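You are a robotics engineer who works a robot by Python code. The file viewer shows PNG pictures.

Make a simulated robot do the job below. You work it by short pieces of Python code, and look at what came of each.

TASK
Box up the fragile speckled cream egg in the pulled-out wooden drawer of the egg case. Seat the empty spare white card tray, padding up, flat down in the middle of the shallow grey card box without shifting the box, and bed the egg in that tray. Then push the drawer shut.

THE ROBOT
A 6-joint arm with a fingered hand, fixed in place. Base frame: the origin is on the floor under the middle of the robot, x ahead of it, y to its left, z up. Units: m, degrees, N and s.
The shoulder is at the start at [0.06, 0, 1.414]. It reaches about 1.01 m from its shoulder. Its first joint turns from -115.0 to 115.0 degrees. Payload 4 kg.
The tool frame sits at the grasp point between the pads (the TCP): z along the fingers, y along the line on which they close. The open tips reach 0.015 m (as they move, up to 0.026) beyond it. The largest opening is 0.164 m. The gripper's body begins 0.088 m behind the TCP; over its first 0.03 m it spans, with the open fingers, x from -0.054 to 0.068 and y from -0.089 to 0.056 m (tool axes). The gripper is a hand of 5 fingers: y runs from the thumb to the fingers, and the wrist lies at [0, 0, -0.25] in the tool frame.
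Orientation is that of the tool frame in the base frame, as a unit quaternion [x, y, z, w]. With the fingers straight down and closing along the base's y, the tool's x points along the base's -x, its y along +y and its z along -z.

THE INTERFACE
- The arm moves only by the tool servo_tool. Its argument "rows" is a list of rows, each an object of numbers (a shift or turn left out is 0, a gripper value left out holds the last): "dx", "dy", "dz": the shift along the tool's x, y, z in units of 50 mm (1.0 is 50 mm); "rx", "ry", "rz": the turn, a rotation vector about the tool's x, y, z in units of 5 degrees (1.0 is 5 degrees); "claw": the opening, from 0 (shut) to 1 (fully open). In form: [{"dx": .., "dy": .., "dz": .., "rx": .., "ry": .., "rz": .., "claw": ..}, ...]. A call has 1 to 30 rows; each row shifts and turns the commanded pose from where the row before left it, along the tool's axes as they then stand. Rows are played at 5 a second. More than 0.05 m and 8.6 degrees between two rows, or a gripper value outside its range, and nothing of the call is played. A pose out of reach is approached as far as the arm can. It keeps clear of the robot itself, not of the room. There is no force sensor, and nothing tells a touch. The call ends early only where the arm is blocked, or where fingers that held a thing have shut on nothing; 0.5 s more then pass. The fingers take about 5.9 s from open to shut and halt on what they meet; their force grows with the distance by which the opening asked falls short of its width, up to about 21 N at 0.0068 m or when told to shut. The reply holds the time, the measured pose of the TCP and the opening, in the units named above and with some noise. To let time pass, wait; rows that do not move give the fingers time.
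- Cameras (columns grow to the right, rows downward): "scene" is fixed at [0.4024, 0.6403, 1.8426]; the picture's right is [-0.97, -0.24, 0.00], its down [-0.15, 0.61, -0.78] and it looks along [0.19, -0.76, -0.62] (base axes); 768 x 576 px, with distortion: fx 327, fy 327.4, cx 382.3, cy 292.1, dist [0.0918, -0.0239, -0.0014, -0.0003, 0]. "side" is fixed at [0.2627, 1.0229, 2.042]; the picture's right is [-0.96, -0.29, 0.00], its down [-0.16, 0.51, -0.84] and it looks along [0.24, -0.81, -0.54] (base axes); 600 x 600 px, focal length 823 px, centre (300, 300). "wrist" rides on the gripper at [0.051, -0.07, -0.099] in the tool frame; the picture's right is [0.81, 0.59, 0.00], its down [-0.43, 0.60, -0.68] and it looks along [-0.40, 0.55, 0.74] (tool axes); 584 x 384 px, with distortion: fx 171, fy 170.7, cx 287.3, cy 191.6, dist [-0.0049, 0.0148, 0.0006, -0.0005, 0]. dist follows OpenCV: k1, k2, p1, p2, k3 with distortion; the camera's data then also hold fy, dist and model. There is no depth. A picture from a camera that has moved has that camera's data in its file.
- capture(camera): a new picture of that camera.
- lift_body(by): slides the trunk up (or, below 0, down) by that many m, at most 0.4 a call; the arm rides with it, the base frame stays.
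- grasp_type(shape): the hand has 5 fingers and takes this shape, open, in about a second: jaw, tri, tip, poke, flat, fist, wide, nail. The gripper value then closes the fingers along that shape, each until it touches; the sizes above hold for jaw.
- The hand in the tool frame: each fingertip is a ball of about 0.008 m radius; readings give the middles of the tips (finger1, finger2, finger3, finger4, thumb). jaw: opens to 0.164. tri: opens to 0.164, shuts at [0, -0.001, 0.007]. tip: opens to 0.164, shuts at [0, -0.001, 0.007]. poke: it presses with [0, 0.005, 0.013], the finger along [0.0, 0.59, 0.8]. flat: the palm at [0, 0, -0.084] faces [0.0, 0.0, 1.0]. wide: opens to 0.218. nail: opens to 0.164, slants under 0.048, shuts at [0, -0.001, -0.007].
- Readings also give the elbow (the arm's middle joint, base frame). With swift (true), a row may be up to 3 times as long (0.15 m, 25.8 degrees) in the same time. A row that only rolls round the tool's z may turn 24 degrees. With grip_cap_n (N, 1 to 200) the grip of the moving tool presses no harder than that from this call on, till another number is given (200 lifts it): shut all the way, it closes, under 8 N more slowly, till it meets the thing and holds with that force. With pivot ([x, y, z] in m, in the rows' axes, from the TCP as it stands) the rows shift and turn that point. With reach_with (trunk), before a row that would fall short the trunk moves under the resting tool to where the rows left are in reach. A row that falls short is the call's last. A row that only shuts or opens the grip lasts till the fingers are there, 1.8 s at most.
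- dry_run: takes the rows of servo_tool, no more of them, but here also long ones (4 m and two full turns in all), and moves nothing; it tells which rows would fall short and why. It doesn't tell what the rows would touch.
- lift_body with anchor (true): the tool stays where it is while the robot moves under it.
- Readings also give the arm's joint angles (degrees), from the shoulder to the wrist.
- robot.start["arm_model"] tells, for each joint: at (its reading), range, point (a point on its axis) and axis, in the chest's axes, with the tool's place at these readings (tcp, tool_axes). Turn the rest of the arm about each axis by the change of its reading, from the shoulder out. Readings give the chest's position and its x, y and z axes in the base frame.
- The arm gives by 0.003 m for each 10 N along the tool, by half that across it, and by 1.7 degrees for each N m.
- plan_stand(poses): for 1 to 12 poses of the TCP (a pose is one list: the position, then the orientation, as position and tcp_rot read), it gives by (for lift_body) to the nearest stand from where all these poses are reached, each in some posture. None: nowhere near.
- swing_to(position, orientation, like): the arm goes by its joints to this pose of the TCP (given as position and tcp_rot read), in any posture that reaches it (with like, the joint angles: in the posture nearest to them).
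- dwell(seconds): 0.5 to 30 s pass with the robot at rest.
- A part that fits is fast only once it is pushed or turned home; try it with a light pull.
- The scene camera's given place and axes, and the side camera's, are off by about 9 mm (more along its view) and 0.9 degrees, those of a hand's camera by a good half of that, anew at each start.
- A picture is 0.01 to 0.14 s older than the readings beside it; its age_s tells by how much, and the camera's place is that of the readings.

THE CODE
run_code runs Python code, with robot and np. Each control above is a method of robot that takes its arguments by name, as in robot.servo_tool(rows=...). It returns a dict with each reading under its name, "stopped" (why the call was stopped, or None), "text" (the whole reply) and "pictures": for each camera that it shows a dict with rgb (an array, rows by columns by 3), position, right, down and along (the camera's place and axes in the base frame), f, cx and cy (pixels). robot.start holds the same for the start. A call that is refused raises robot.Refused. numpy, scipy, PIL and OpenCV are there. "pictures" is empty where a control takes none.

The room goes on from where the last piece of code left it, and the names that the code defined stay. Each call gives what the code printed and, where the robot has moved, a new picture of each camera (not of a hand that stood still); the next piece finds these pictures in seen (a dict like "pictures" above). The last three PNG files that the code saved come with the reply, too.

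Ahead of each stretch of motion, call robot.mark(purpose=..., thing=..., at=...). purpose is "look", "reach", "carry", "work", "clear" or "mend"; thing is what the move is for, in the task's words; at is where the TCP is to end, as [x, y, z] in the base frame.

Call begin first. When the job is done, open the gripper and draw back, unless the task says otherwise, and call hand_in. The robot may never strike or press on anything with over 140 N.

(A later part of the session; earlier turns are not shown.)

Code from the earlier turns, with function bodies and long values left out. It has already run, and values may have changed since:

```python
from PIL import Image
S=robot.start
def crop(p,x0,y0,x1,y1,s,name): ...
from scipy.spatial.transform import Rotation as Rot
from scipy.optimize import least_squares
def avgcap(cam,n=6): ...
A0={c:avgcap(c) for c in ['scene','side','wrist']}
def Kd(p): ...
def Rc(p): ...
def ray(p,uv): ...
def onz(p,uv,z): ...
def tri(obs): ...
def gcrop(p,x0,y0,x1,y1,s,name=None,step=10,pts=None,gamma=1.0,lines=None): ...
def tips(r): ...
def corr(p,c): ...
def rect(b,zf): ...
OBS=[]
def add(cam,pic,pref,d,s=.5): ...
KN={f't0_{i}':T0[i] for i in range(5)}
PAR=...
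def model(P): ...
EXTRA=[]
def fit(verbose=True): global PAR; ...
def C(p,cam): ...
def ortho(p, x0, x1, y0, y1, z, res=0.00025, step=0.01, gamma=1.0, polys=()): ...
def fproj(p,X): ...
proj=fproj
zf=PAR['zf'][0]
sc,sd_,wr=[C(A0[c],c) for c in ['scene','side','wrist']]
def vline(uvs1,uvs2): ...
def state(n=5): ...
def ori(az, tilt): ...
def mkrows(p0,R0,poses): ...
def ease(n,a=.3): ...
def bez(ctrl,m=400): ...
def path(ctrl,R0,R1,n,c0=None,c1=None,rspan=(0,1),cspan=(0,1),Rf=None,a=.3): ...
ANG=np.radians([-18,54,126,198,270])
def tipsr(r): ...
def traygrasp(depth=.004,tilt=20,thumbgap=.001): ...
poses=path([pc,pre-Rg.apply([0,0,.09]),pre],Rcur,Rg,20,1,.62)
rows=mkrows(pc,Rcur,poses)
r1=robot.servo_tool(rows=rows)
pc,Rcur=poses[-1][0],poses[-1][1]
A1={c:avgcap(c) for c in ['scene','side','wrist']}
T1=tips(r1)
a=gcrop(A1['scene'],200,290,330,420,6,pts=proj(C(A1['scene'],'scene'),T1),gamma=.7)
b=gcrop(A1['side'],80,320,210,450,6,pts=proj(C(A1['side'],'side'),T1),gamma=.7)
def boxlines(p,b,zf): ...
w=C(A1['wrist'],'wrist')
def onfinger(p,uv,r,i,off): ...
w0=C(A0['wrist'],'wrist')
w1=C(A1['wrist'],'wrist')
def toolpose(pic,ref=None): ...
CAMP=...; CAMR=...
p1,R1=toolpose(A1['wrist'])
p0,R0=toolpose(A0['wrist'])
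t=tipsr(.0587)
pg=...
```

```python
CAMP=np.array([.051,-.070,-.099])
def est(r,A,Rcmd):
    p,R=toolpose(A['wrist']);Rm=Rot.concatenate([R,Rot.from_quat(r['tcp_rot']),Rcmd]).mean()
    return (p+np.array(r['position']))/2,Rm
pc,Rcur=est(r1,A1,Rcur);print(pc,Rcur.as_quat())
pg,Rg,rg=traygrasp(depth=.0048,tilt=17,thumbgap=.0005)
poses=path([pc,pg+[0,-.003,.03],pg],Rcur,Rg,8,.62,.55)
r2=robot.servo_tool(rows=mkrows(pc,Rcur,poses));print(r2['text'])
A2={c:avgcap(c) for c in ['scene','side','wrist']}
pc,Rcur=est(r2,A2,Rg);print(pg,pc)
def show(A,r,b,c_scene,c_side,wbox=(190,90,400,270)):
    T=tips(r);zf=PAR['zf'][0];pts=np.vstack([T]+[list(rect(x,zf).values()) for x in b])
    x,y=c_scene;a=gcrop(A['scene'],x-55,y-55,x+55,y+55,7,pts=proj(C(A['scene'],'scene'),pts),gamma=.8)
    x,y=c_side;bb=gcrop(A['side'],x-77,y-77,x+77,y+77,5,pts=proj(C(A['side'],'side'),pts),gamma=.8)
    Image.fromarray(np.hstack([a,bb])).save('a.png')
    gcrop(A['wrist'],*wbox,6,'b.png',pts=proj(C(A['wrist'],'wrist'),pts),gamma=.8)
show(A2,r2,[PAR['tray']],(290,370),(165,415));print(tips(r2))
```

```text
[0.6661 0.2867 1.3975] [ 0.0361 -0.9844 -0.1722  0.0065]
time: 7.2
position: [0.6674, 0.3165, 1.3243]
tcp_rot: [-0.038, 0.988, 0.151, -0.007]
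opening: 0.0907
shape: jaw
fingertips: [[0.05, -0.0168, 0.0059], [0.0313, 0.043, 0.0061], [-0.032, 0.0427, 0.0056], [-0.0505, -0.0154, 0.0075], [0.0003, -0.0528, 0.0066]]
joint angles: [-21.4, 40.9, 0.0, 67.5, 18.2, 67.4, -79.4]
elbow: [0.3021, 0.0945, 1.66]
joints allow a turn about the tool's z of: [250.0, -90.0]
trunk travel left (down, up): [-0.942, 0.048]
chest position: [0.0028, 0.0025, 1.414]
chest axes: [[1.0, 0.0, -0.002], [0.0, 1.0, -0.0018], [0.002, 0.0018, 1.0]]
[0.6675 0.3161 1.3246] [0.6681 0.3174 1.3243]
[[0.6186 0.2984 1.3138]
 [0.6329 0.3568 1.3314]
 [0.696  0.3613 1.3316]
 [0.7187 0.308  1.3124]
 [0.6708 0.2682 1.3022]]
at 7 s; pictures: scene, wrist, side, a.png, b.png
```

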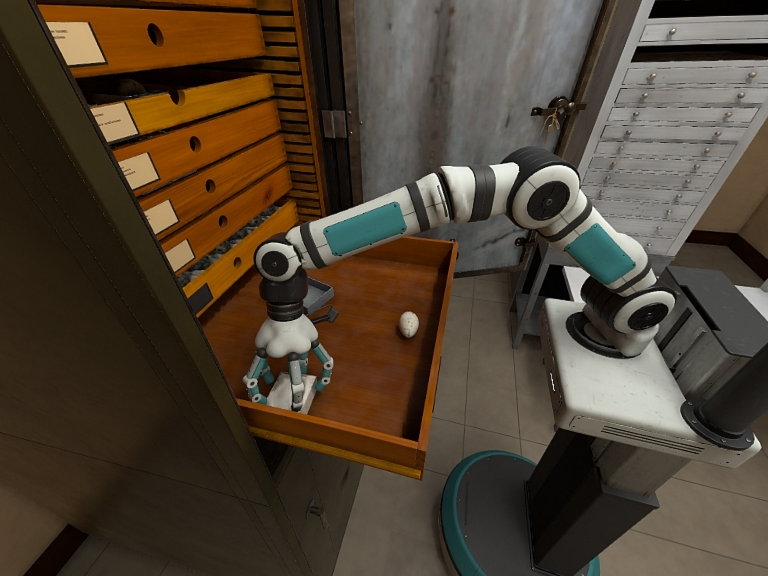

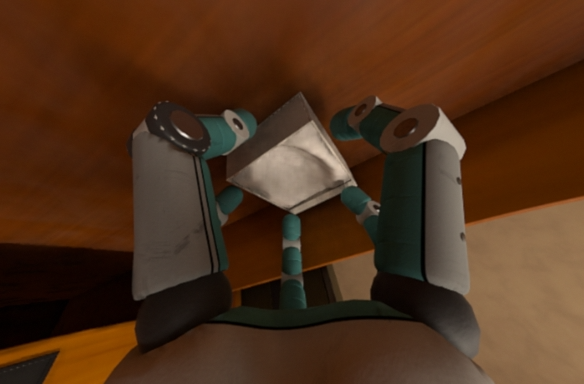

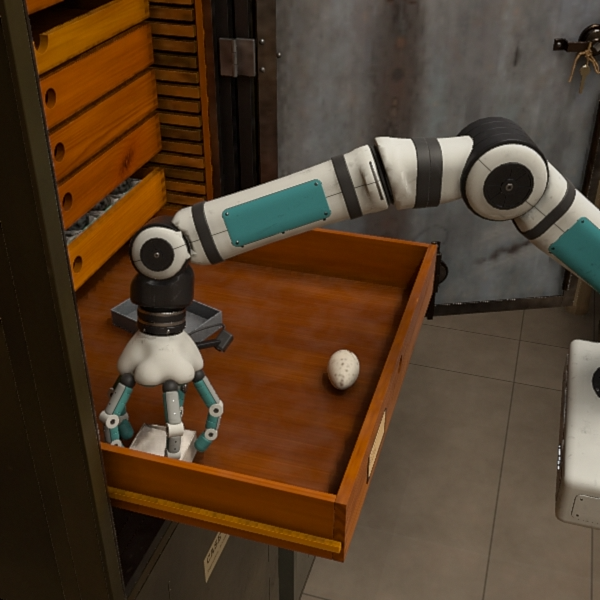

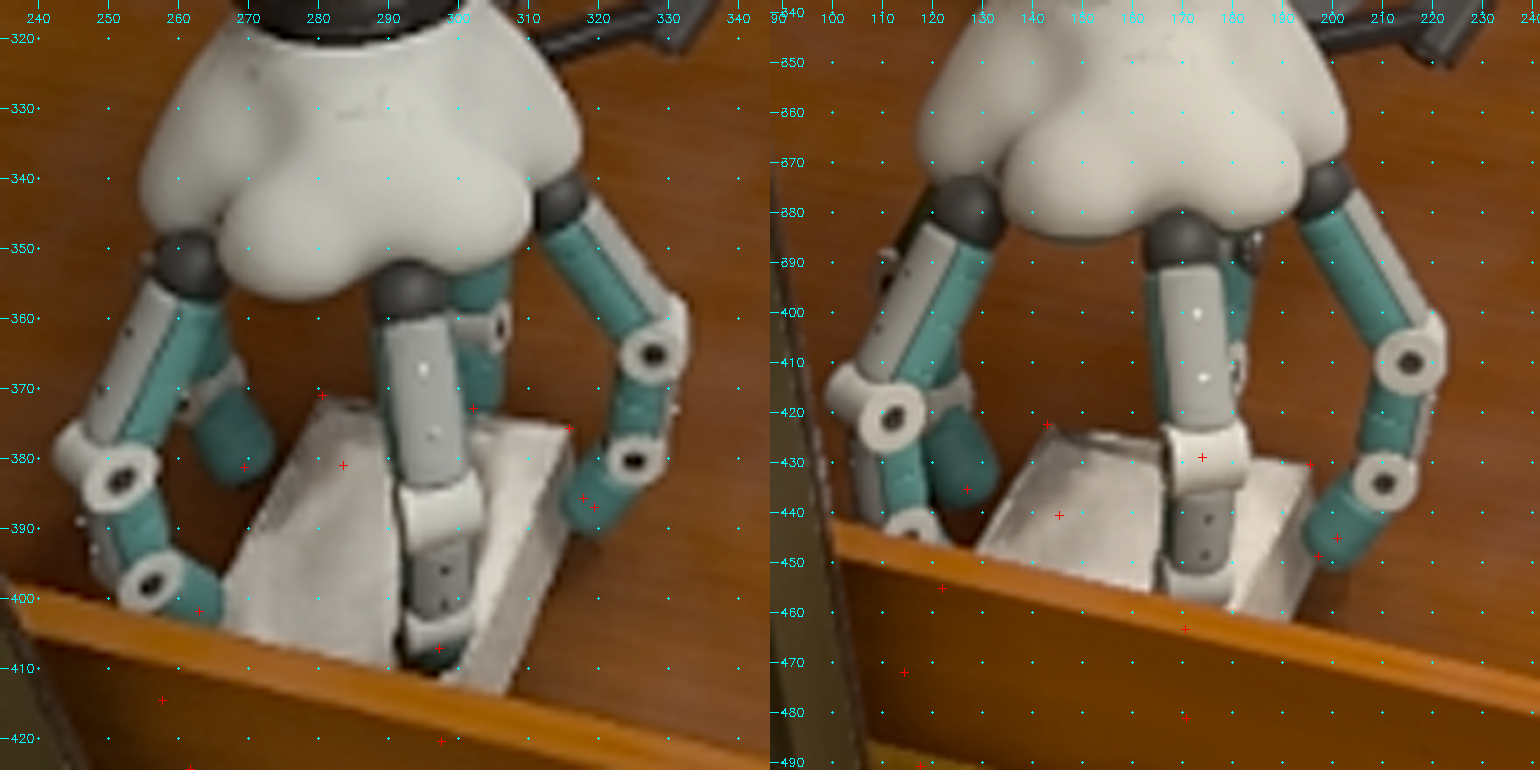

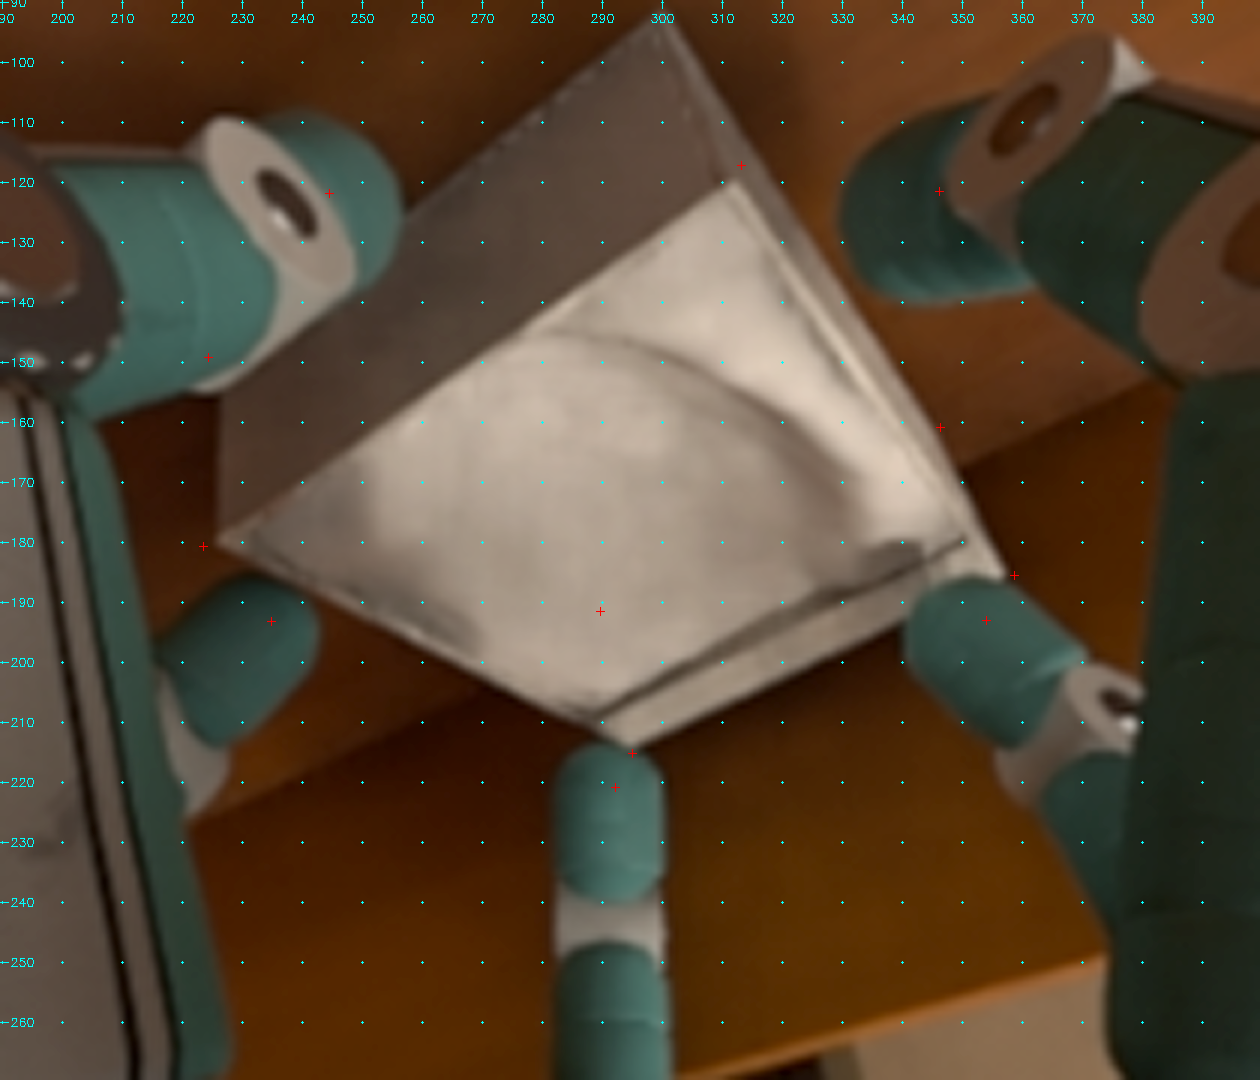

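```python
POSEID={}
def fit(show=None):
    global PAR
    ks=list(PAR);ns=[len(PAR[k]) for k in ks]
    un=lambda x:dict(zip(ks,np.split(x,np.cumsum(ns)[:-1])))
    def res(x):
        P=un(x);M=model(P);r=[];cache={}
        for n,(pic,rd,tp) in HP.items():
            p=np.array(rd['position'])+P[n][:3];R=Rot.from_rotvec(P[n][3:])*Rot.from_quat(rd['tcp_rot'])
            for i in range(5): M[f't{n[1:]}_{i}']=p+R.apply(tp[i])
            q=wcam(pic,p,R);cache[id(pic)]=corr(q,P['wrist'])
        for cam,pic,k,uv,s in OBS:
            if id(pic) not in cache: cache[id(pic)]=corr(pic,P[cam])
            r+=list((proj(cache[id(pic)],M[k])[0]-uv)/s)
        for n,(pic,rd,tp) in HP.items():
            p=np.array(rd['position'])+P[n][:3];R=Rot.from_rotvec(P[n][3:])*Rot.from_quat(rd['tcp_rot'])
            r+=list(P[n][:3]/.0005)+list(P[n][3:]/.002)+list((p+R.apply(CAMP)-pic['position'])/.0007)
        for cam,sp,sr in [('scene',.006,.55),('side',.006,.55),('wrist',.003,.35)]:
            r+=list(P[cam][:3]/(sp*np.array([1,1,1.5])))+list(P[cam][3:]/np.radians(sr))
        for e in EXTRA: r+=list(e(P,M))
        return np.array(r)
    s=least_squares(res,np.concatenate([PAR[k] for k in ks]),x_scale=.01,loss='soft_l1',f_scale=2,max_nfev=15)
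    PAR=un(s.x);sd=un(np.sqrt(np.diag(np.linalg.pinv(s.jac.T@s.jac))))
    for k in ks: print(k,np.round(PAR[k],4),'+-',np.round(sd[k],4))
    print('cost',s.cost,len(s.fun))
    for i,o in enumerate(OBS):
        e=s.fun[2*i:2*i+2]
        if np.abs(e).max()>1.8: print(o[0],o[2],np.round(e*o[4],1))
def wcam(pic,p,R):
    q=dict(pic);q['position']=p+R.apply(CAMP);q['right'],q['down'],q['along']=(R*CAMR).as_matrix().T;return q
HP={}
def addpose(n,A,rd,tp):
    HP[n]=(A['wrist'],rd,tp);PAR[n]=np.zeros(6)
def hpose(n):
    rd=HP[n][1];return np.array(rd['position'])+PAR[n][:3],Rot.from_rotvec(PAR[n][3:])*Rot.from_quat(rd['tcp_rot'])
def W(n): return corr(wcam(HP[n][0],*hpose(n)),PAR['wrist'])
def tz(r,z):
    t=tipsr(r);t[:,2]=z;return t
addpose('h0',A0,S,tz(.09,.007));addpose('h1',A1,r1,tz(.0587,.0063));addpose('h2',A2,r2,tz(.053,.0063))
add('wrist',A2['wrist'],'tray',dict(A=(225.5,180),B=(312,119.3),C=(357,185.7),D=(293.7,214.5),Bb=(300,91)),.5)
add('wrist',A2['wrist'],'t2_',{'0':(345,125),'1':(350.7,196.3),'2':(291.3,222.5),'3':(232.5,195.7),'4':(240.7,124)},.8)
add('scene',A2['scene'],'t2_',{'0':(319.2,386.8),'3':(269,379.5),'2':(262,400.5)},.7)
add('side',A2['side'],'t2_',{'0':(200.8,445),'3':(127,433)},1.)
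fit()
p,R=hpose('h2');print(p,p+R.apply(tz(.046,.0063)),PAR['zf']+PAR['tray'][5]);print(traygrasp(depth=.0048,tilt=17,thumbgap=.0005))
```

```text
scene [-0.0001 -0.0066 -0.0031  0.002  -0.0092 -0.0021] +- [0.0022 0.0024 0.0016 0.0029 0.0028 0.0022]
side [-0.0028  0.0024  0.0049  0.0011 -0.0009 -0.0036] +- [0.0031 0.0028 0.0026 0.0023 0.0025 0.002 ]
wrist [-0.0033  0.0013  0.0026  0.0008 -0.0023  0.0007] +- [0.0004 0.0004 0.0005 0.0025 0.0026 0.0025]
zf [1.2857] +- [0.0007]
box [ 0.7942  0.0234 -0.3131  0.1496  0.1003  0.0286] +- [0.0008 0.0008 0.0041 0.0008 0.0007 0.0006]
tray [0.6653 0.3294 0.0804 0.0725 0.093  0.0314] +- [0.0004 0.0007 0.0038 0.0004 0.0008 0.0005]
egg [0.4847 0.0823 1.3075] +- [0.0009 0.0015 0.0012]
dr [ 0.4019  0.0902 -0.0017  0.6169  1.3714  0.0136  0.0114  1.279 ] +- [0.0006 0.0006 0.0018 0.0013 0.0009 0.0005 0.0006 0.0016]
h0 [-0.0003  0.0004 -0.0002  0.0013 -0.0006 -0.0005] +- [0.0004 0.0004 0.0004 0.0018 0.0018 0.0017]
h1 [ 0.0002  0.0001 -0.0009 -0.0009  0.0001 -0.0002] +- [0.0003 0.0003 0.0004 0.0018 0.0018 0.0018]
h2 [ 0.0003  0.      0.0005 -0.0003 -0.0001  0.0005] +- [0.0004 0.0004 0.0004 0.0019 0.0019 0.0019]
cost 41.72154349662671 225
wrist t2_4 [1.5 1.5]
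[0.6677 0.3165 1.3248] [[0.6249 0.3015 1.3146]
 [0.6378 0.3517 1.3299]
 [0.6917 0.3559 1.3298]
 [0.7122 0.3083 1.3144]
 [0.6709 0.2746 1.305 ]] [1.3171]
(array([0.6663, 0.3169, 1.3232]), Rotation.from_matrix(array([[-0.9968, -0.0768, -0.0235],
                            [-0.0803,  0.9532,  0.2914],
                            [ 0.    ,  0.2924, -0.9563]])), np.float64(0.04650797791738292))
at 7 s; pictures: none, as the robot has not moved
```

```python
pc,Rcur=hpose('h2')
tgt=pc+[-.001,.0003,-.0016]
rows=mkrows(pc,Rcur,[(tgt,Rcur,.52),(tgt,Rcur,.43),(tgt,Rcur,.43)])
for r in rows[1:]:
    for k in list(r):
        if k!='claw': del r[k]
r3=robot.servo_tool(rows=rows,grip_cap_n=6);print(r3['text'])
A3={c:avgcap(c,4) for c in ['scene','side','wrist']}
show(A3,r3,[PAR['tray']],(290,370),(165,415));print(tips(r3));print(np.linalg.norm(np.array(r3['fingertips'])[:,:2],axis=1))
```

```text
time: 9.1
position: [0.6675, 0.3179, 1.3233]
tcp_rot: [-0.037, 0.988, 0.151, -0.007]
opening: 0.0717
shape: jaw
fingertips: [[0.0429, -0.0136, 0.0061], [0.0228, 0.032, 0.0063], [-0.023, 0.032, 0.0059], [-0.0427, -0.013, 0.0064], [-0.0002, -0.0431, 0.006]]
joint angles: [-21.4, 40.8, 0.0, 67.8, 18.2, 67.1, -79.4]
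elbow: [0.3023, 0.0964, 1.6548]
joints allow a turn about the tool's z of: [250.0, -90.0]
trunk travel left (down, up): [-0.942, 0.048]
chest position: [0.0027, 0.0025, 1.4139]
chest axes: [[1.0, 0.0, -0.0019], [0.0, 1.0, -0.0018], [0.0019, 0.0018, 1.0]]
[[0.6255 0.3035 1.3135]
 [0.6423 0.3485 1.3269]
 [0.688  0.3518 1.3272]
 [0.7108 0.3106 1.3132]
 [0.6706 0.2787 1.3047]]
[0.045  0.0393 0.0394 0.0446 0.0431]
at 9 s; pictures: scene, wrist, side, a.png, b.png
```

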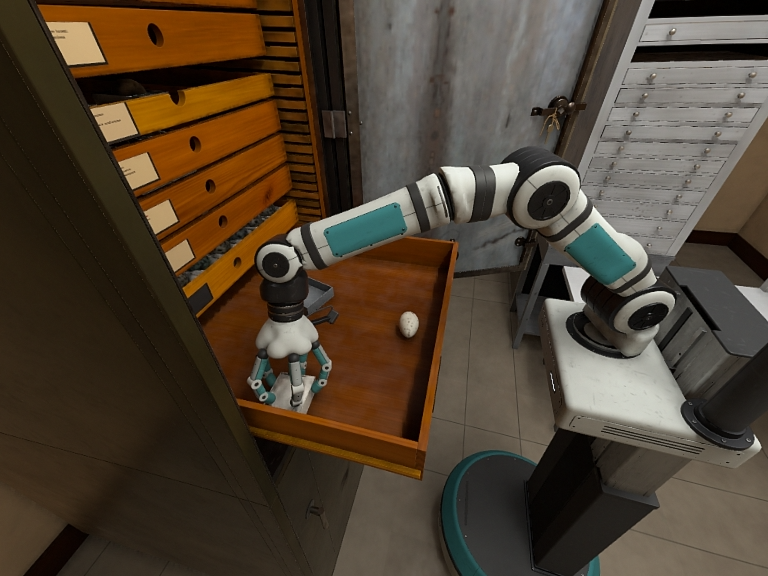

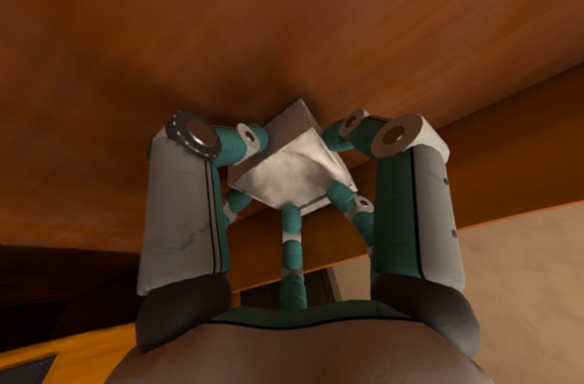

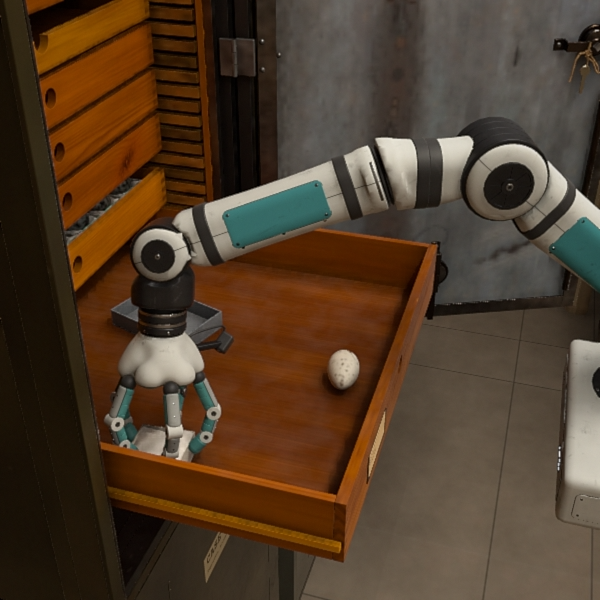

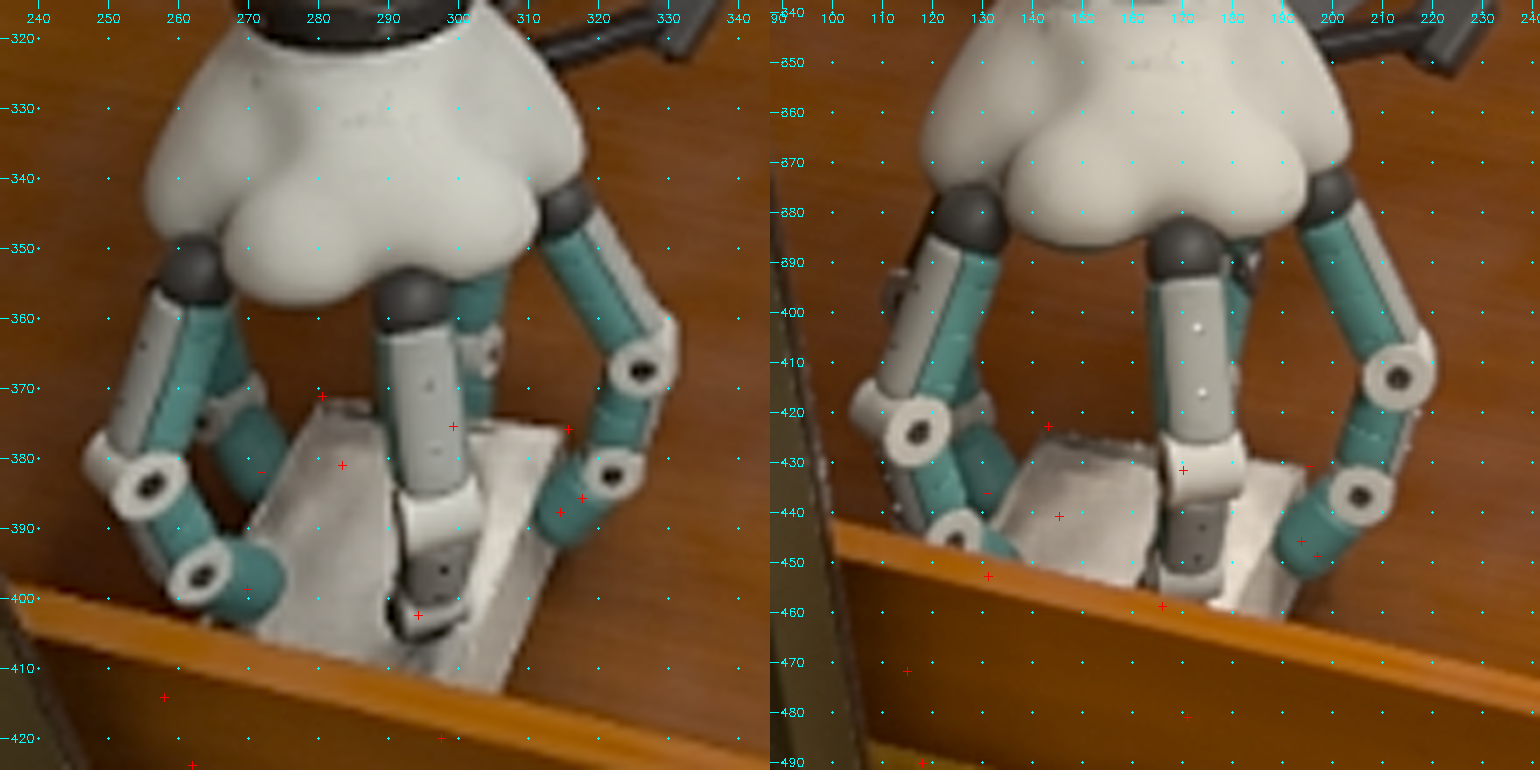

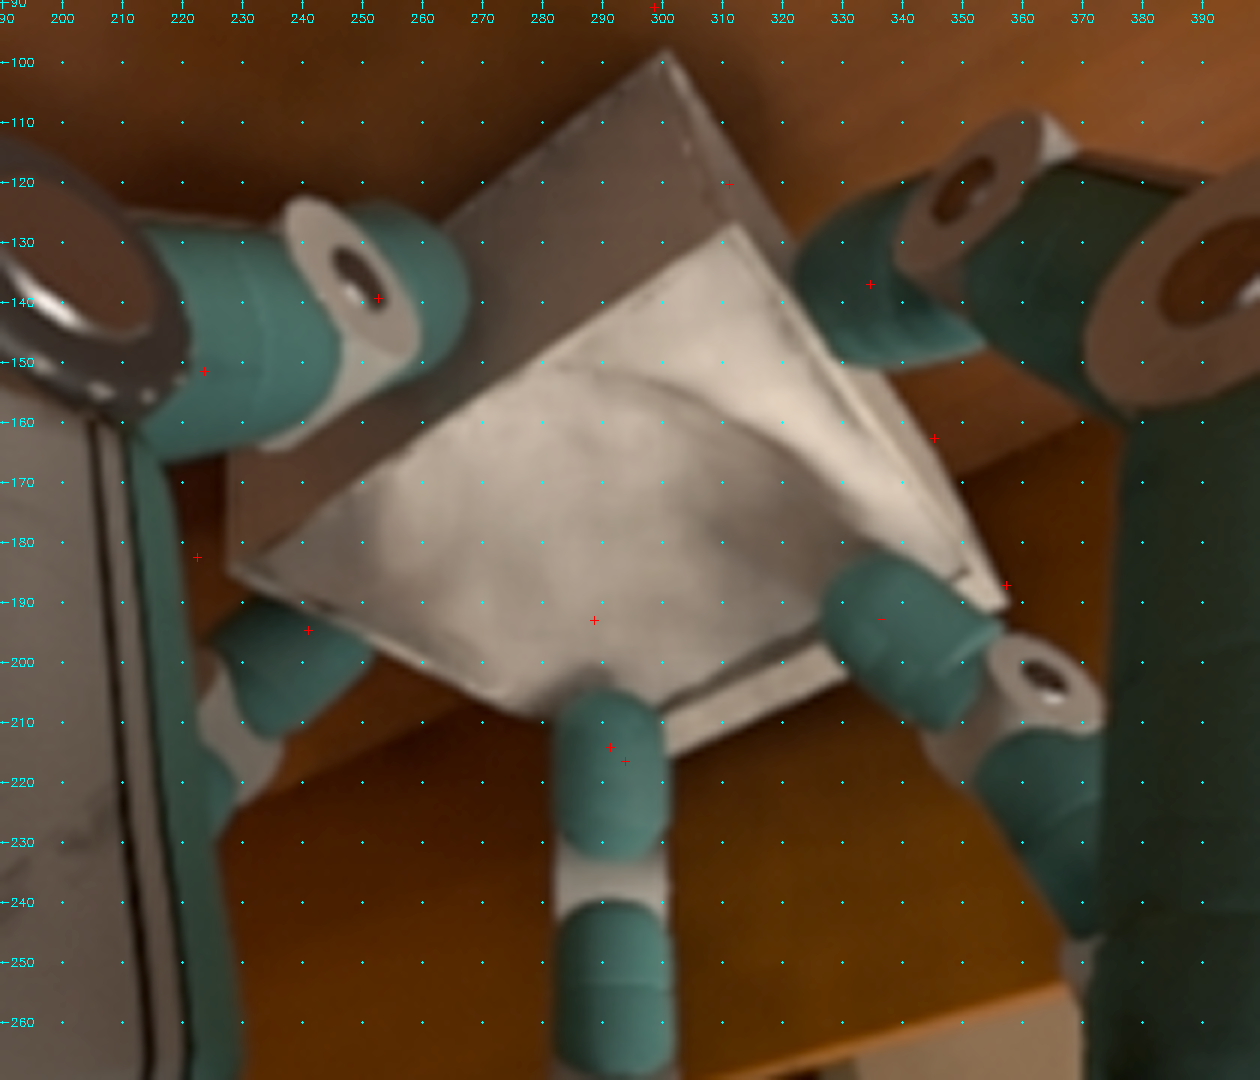

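```python
def camtool(pic): return corr(wcam(pic,np.zeros(3),Rot.identity()),PAR['wrist'])
def trayintool(pic,d):
    o=rect([0,0,0,*PAR['tray'][3:]],0);q=camtool(pic)
    R0=Rg.inv()*Rot.from_euler('z',PAR['tray'][2])
    f=lambda x:np.concatenate([proj(q,x[:3]+(R0*Rot.from_rotvec(x[3:])).apply(o[k]))[0]-uv for k,uv in d.items()])
    s=least_squares(f,[0,0,.04,0,0,0]);print('tray in tool',s.x[:3],np.degrees(s.x[3:]),'res',np.round(s.fun,1))
    return s.x[:3],R0*Rot.from_rotvec(s.x[3:])
trayintool(A2['wrist'],dict(A=(225.5,180),B=(312,119.3),C=(357,185.7),D=(293.7,214.5),Bb=(300,91)))
trayintool(A3['wrist'],dict(A=(227.2,185),B=(312.3,126.7),C=(358,190.5),Bb=(301,97.5)))
pc=(tgt+est(r3,A3,Rcur)[0])/2
up=pc+[.002,-.025,.055]
robot.mark(purpose='carry',thing='spare white card tray',at=[.78,.028,1.33])
poses=path([pc,pc+[0,-.003,.035],up],Rcur,Rcur,7)
r4=robot.servo_tool(rows=mkrows(pc,Rcur,poses));print(r4['text'])
A4={c:avgcap(c,4) for c in ['scene','side','wrist']}
show(A4,r4,[PAR['tray']],(290,360),(165,400));print(np.linalg.norm(np.array(r4['fingertips'])[:,:2],axis=1))
```

```text
tray in tool [0.001  0.0014 0.0422] [-0.1234 -0.1469 -0.0905] res [-0.2 -0.1  0.1  0.1 -0.3  0.   0.5  0.1 -0.  -0. ]
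tray in tool [-0.0001  0.0052  0.0402] [0.7335 0.2499 0.4947] res [-0.2 -0.1  0.1 -0.   0.2 -0.2 -0.   0.2]
time: 11.0
position: [0.6688, 0.2931, 1.3781]
tcp_rot: [-0.037, 0.988, 0.151, -0.007]
opening: 0.0704
shape: jaw
fingertips: [[0.0413, -0.0133, 0.0057], [0.0234, 0.0314, 0.0057], [-0.0228, 0.0311, 0.0052], [-0.0415, -0.0123, 0.0057], [-0.0008, -0.0417, 0.0057]]
joint angles: [-19.4, 37.5, 0.0, 65.3, 17.7, 73.2, -79.5]
elbow: [0.2899, 0.086, 1.671]
joints allow a turn about the tool's z of: [250.0, -90.0]
trunk travel left (down, up): [-0.942, 0.048]
chest position: [0.0027, 0.0024, 1.4139]
chest axes: [[1.0, 0.0, -0.0019], [0.0, 1.0, -0.0017], [0.0019, 0.0017, 1.0]]
[0.0434 0.0392 0.0386 0.0433 0.0417]
at 11 s; pictures: scene, wrist, side, a.png, b.png
```

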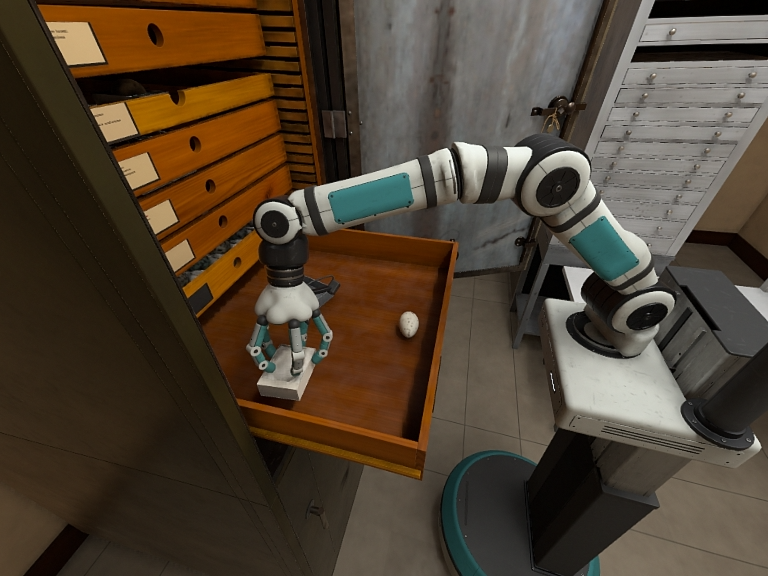

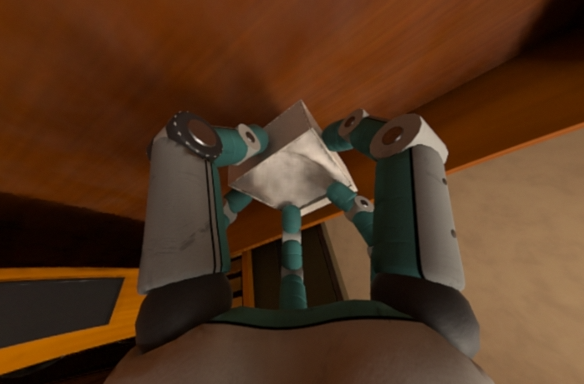

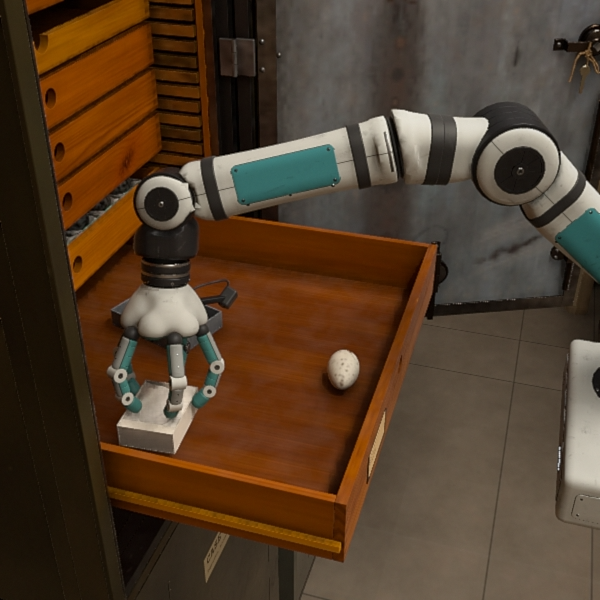

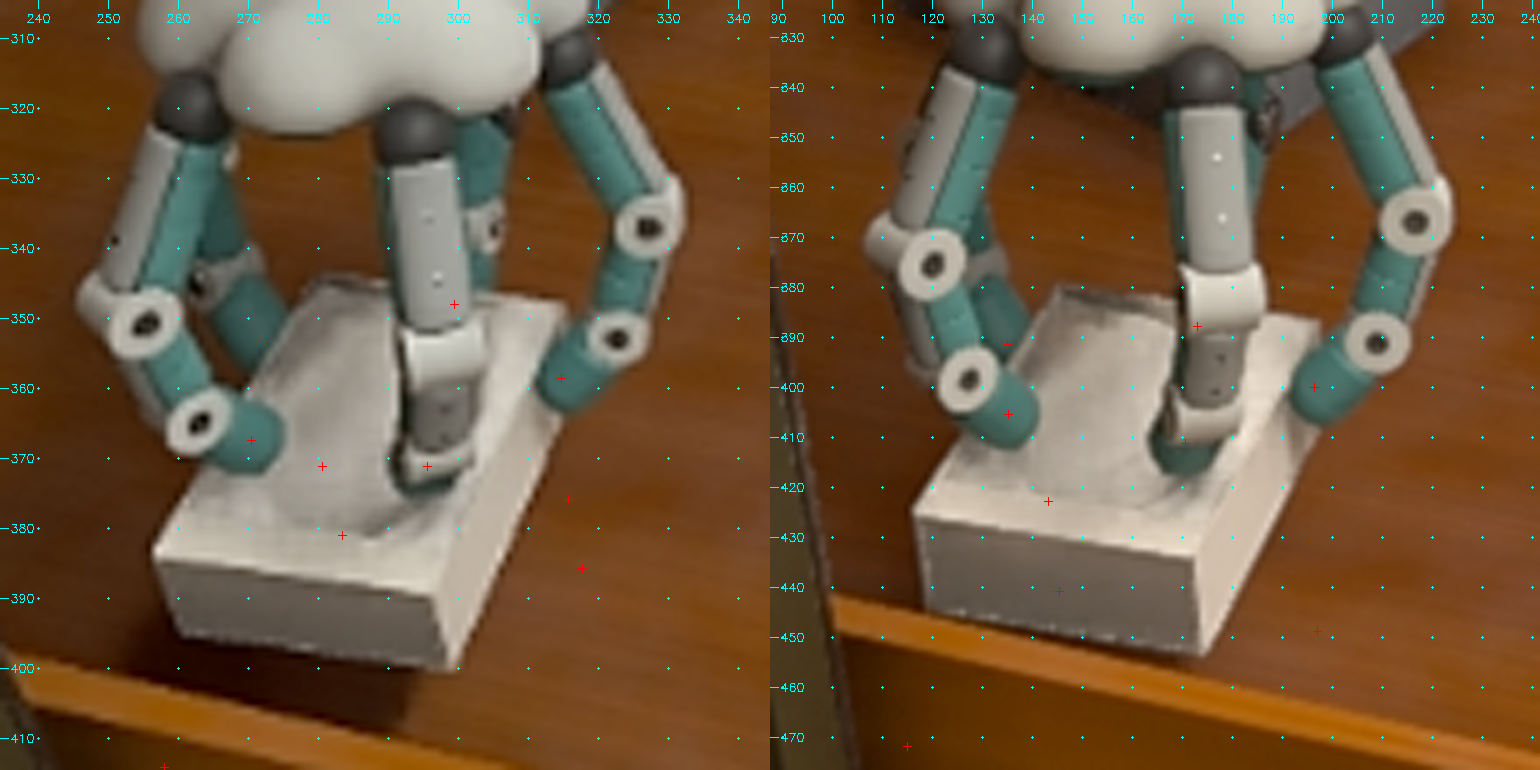

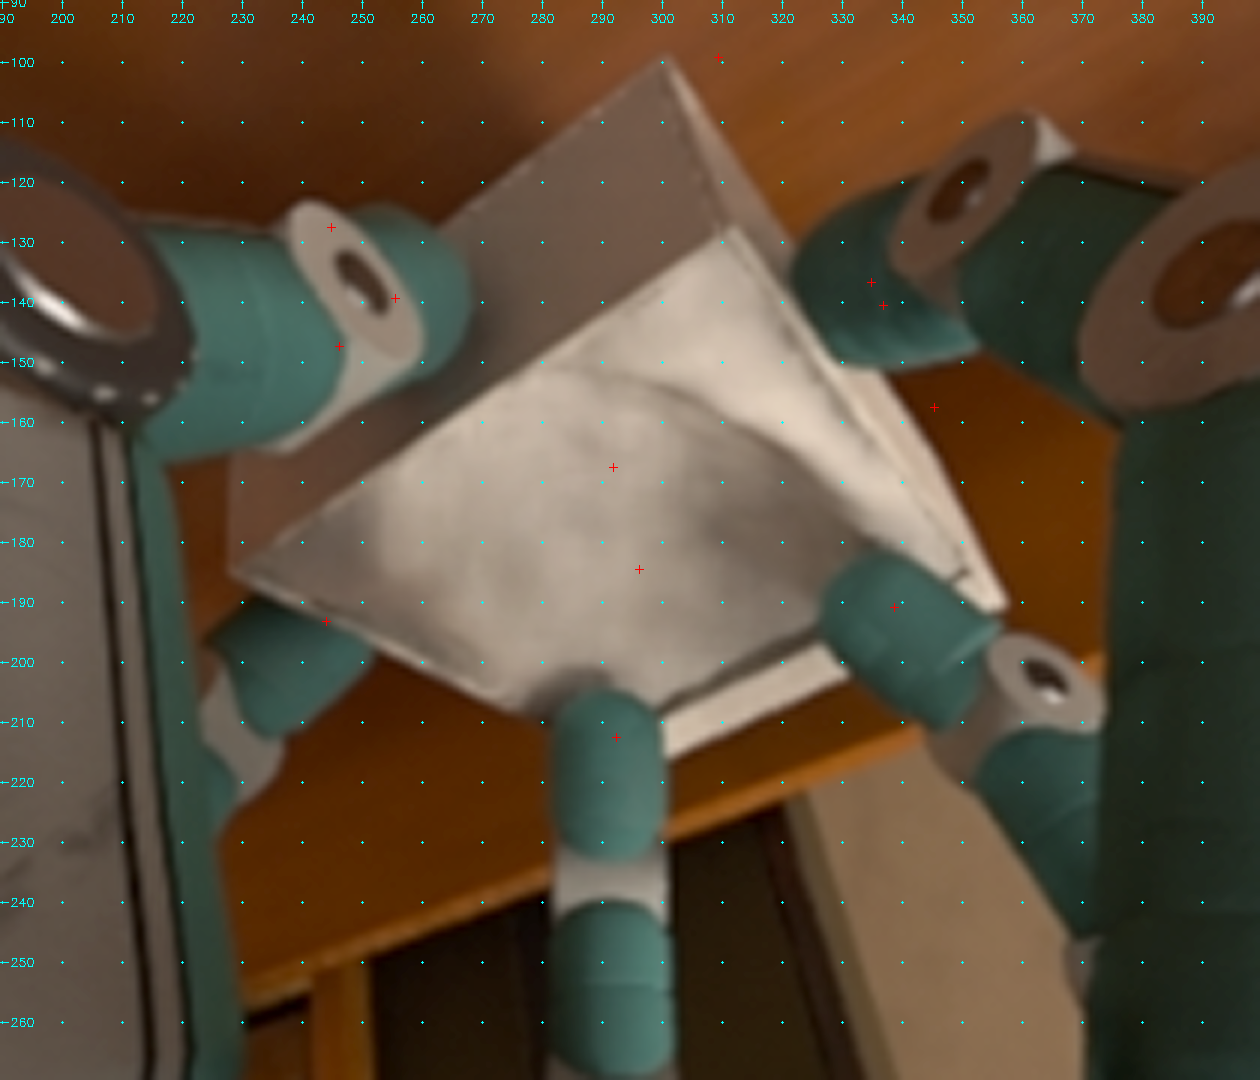

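```python
tp_,tR_=trayintool(A4['wrist'],dict(A=(227.4,185.2),B=(312.2,127),C=(357.8,190.6),Bb=(301,98)))
RT0=Rg.inv()*Rot.from_euler('z',PAR['tray'][2])
def placepose(hb,pitch=0,du=0):
    # tool pose that puts the tray's bottom centre hb over the drawer floor, far end pitched down
    b=PAR['box'];Rt=Rot.from_euler('z',b[2]-np.pi/2)*Rot.from_euler('x',-np.radians(pitch))
    R=Rt*tR_.inv();c=np.array([b[0]+du*np.cos(b[2]),b[1]+du*np.sin(b[2]),PAR['zf'][0]+hb])
    return c-R.apply(tp_),R
pc,Rcur=est(r4,A4,Rcur)
ph,Rh=placepose(.043);print(ph,Rh.as_quat())
def yawinterp(Ra,Rb):
    D=Rb*Ra.inv();q=D.as_quat();yaw=2*np.arctan2(q[2],q[3]);yaw=(yaw+np.pi)%(2*np.pi)-np.pi
    rest=((Rot.from_euler('z',yaw)*Ra).inv()*Rb).as_rotvec()
    return lambda f:Rot.from_euler('z',yaw*f)*Ra*Rot.from_rotvec(rest*f)
poses=path([pc,pc+[.01,-.07,.02],ph+[-.02,.03,.04],ph],Rcur,Rh,20,Rf=yawinterp(Rcur,Rh))
rows=mkrows(pc,Rcur,poses)
def chk(rows):
    print('max step',max(np.linalg.norm([r.get(k,0) for k in ['dx','dy','dz']]) for r in rows)*50,'mm',max(np.linalg.norm([r.get(k,0) for k in ['rx','ry','rz']]) for r in rows)*5,'deg')
    t=robot.dry_run(rows=rows)['text'];print(t);return t.startswith('every row')
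if chk(rows):
    r5=robot.servo_tool(rows=rows);print(r5['text'])
    A5={c:avgcap(c,5) for c in ['scene','side','wrist']}
    show(A5,r5,[PAR['box']],(298,275),(165,295),(190,70,400,250))
```

```text
tray in tool [-0.0003  0.0055  0.0404] [0.7933 0.1271 0.4561] res [-0.2 -0.2  0.1  0.   0.2 -0.2 -0.1  0.2]
[0.7787 0.0291 1.366 ] [0.8036 0.5782 0.0814 0.1151]
max step 20.986502016929773 mm 8.065677978174842 deg
every row is in reach
fingertips at the last pose, as now bent (base frame): [[0.782, 0.072, 1.357], [0.816, 0.04, 1.371], [0.802, -0.004, 1.371], [0.756, -0.008, 1.358], [0.742, 0.04, 1.349]]
time: 15.5
position: [0.7794, 0.0277, 1.3673]
tcp_rot: [0.802, 0.58, 0.084, 0.117]
opening: 0.0692
shape: jaw
fingertips: [[0.0438, -0.0132, 0.0074], [0.0228, 0.032, 0.0059], [-0.0231, 0.033, 0.0061], [-0.0423, -0.0113, 0.0069], [-0.0008, -0.0417, 0.0057]]
joint angles: [-4.3, 38.0, 0.0, 65.9, -7.3, 60.8, 25.2]
elbow: [0.307, 0.0192, 1.6693]
joints allow a turn about the tool's z of: [140.0, -190.0]
trunk travel left (down, up): [-0.942, 0.048]
chest position: [0.003, 0.0011, 1.4144]
chest axes: [[1.0, 0.0, -0.002], [0.0, 1.0, -0.001], [0.002, 0.001, 1.0]]
at 15 s; pictures: scene, wrist, side, a.png, b.png
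```

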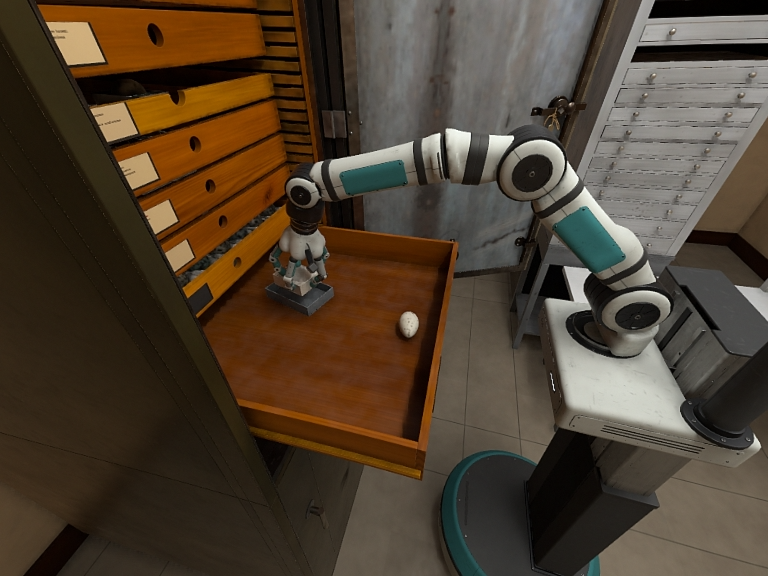

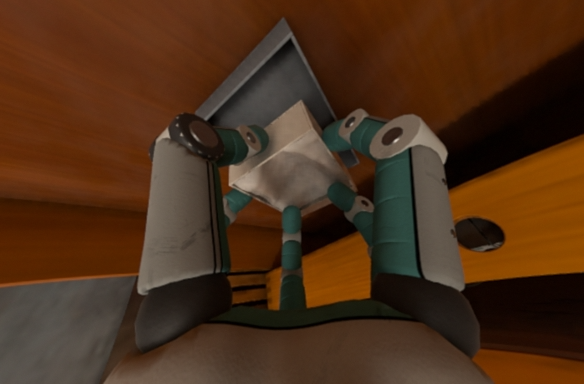

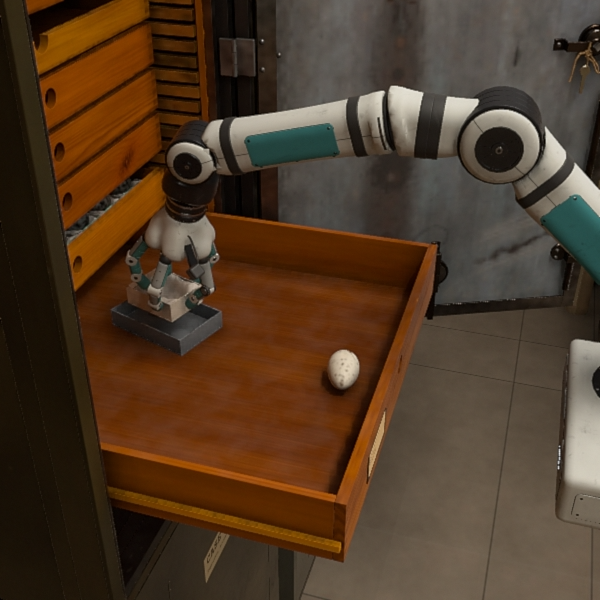

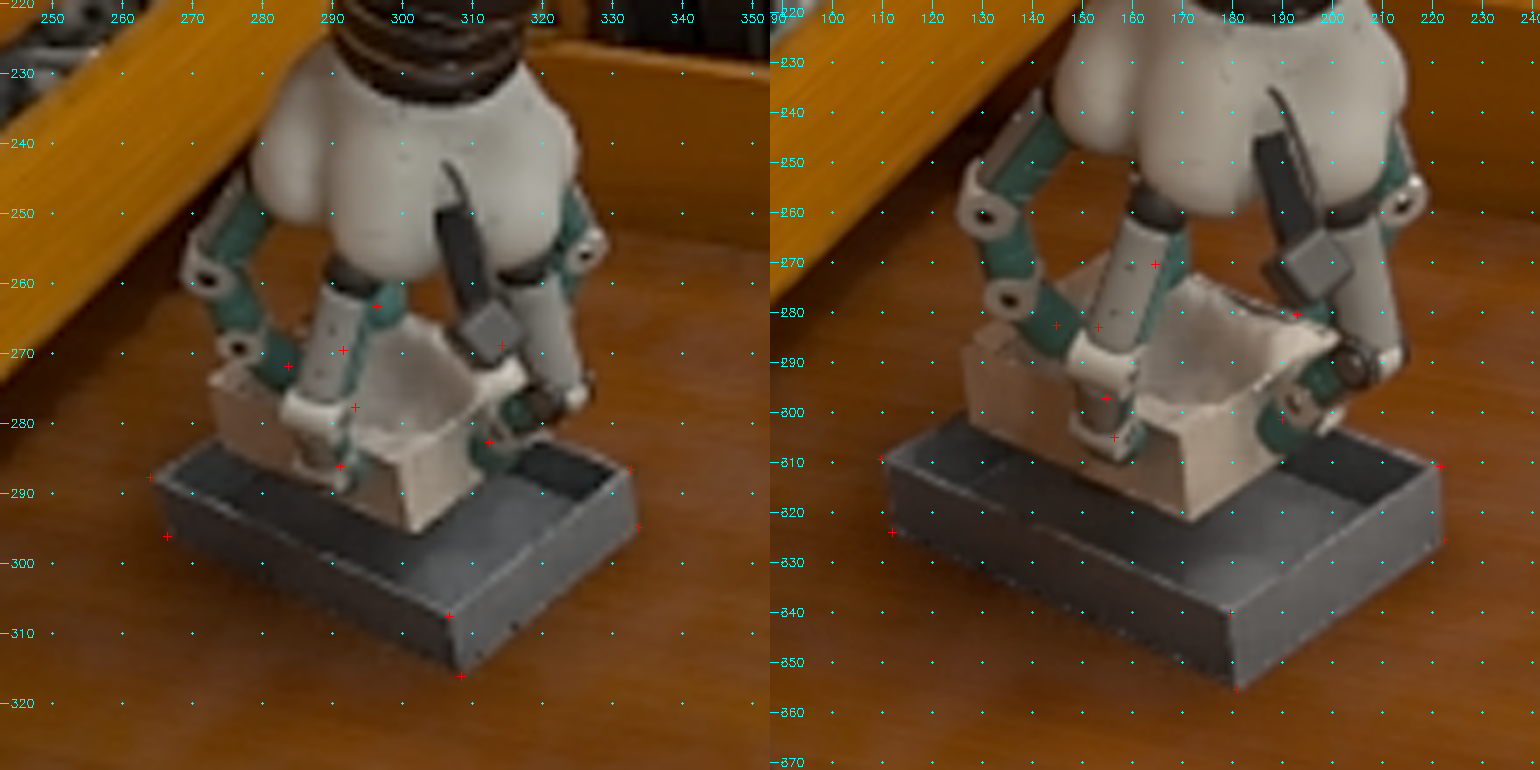

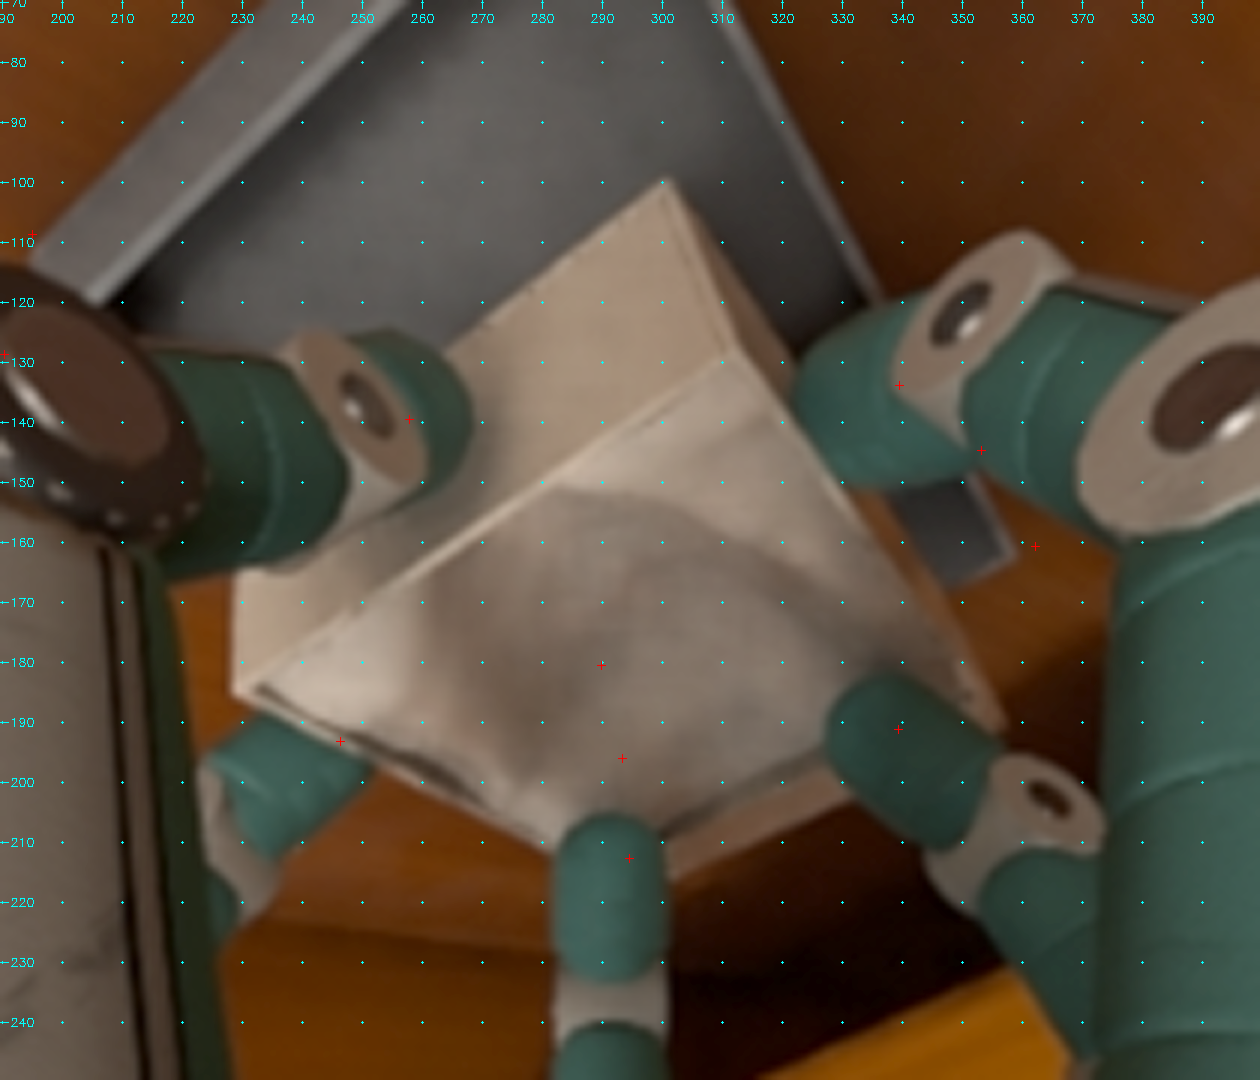

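```python
gcrop(A5['wrist'],240,5,330,85,12,'a.png',gamma=.7)
```

```text
at 15 s; pictures: a.png
```

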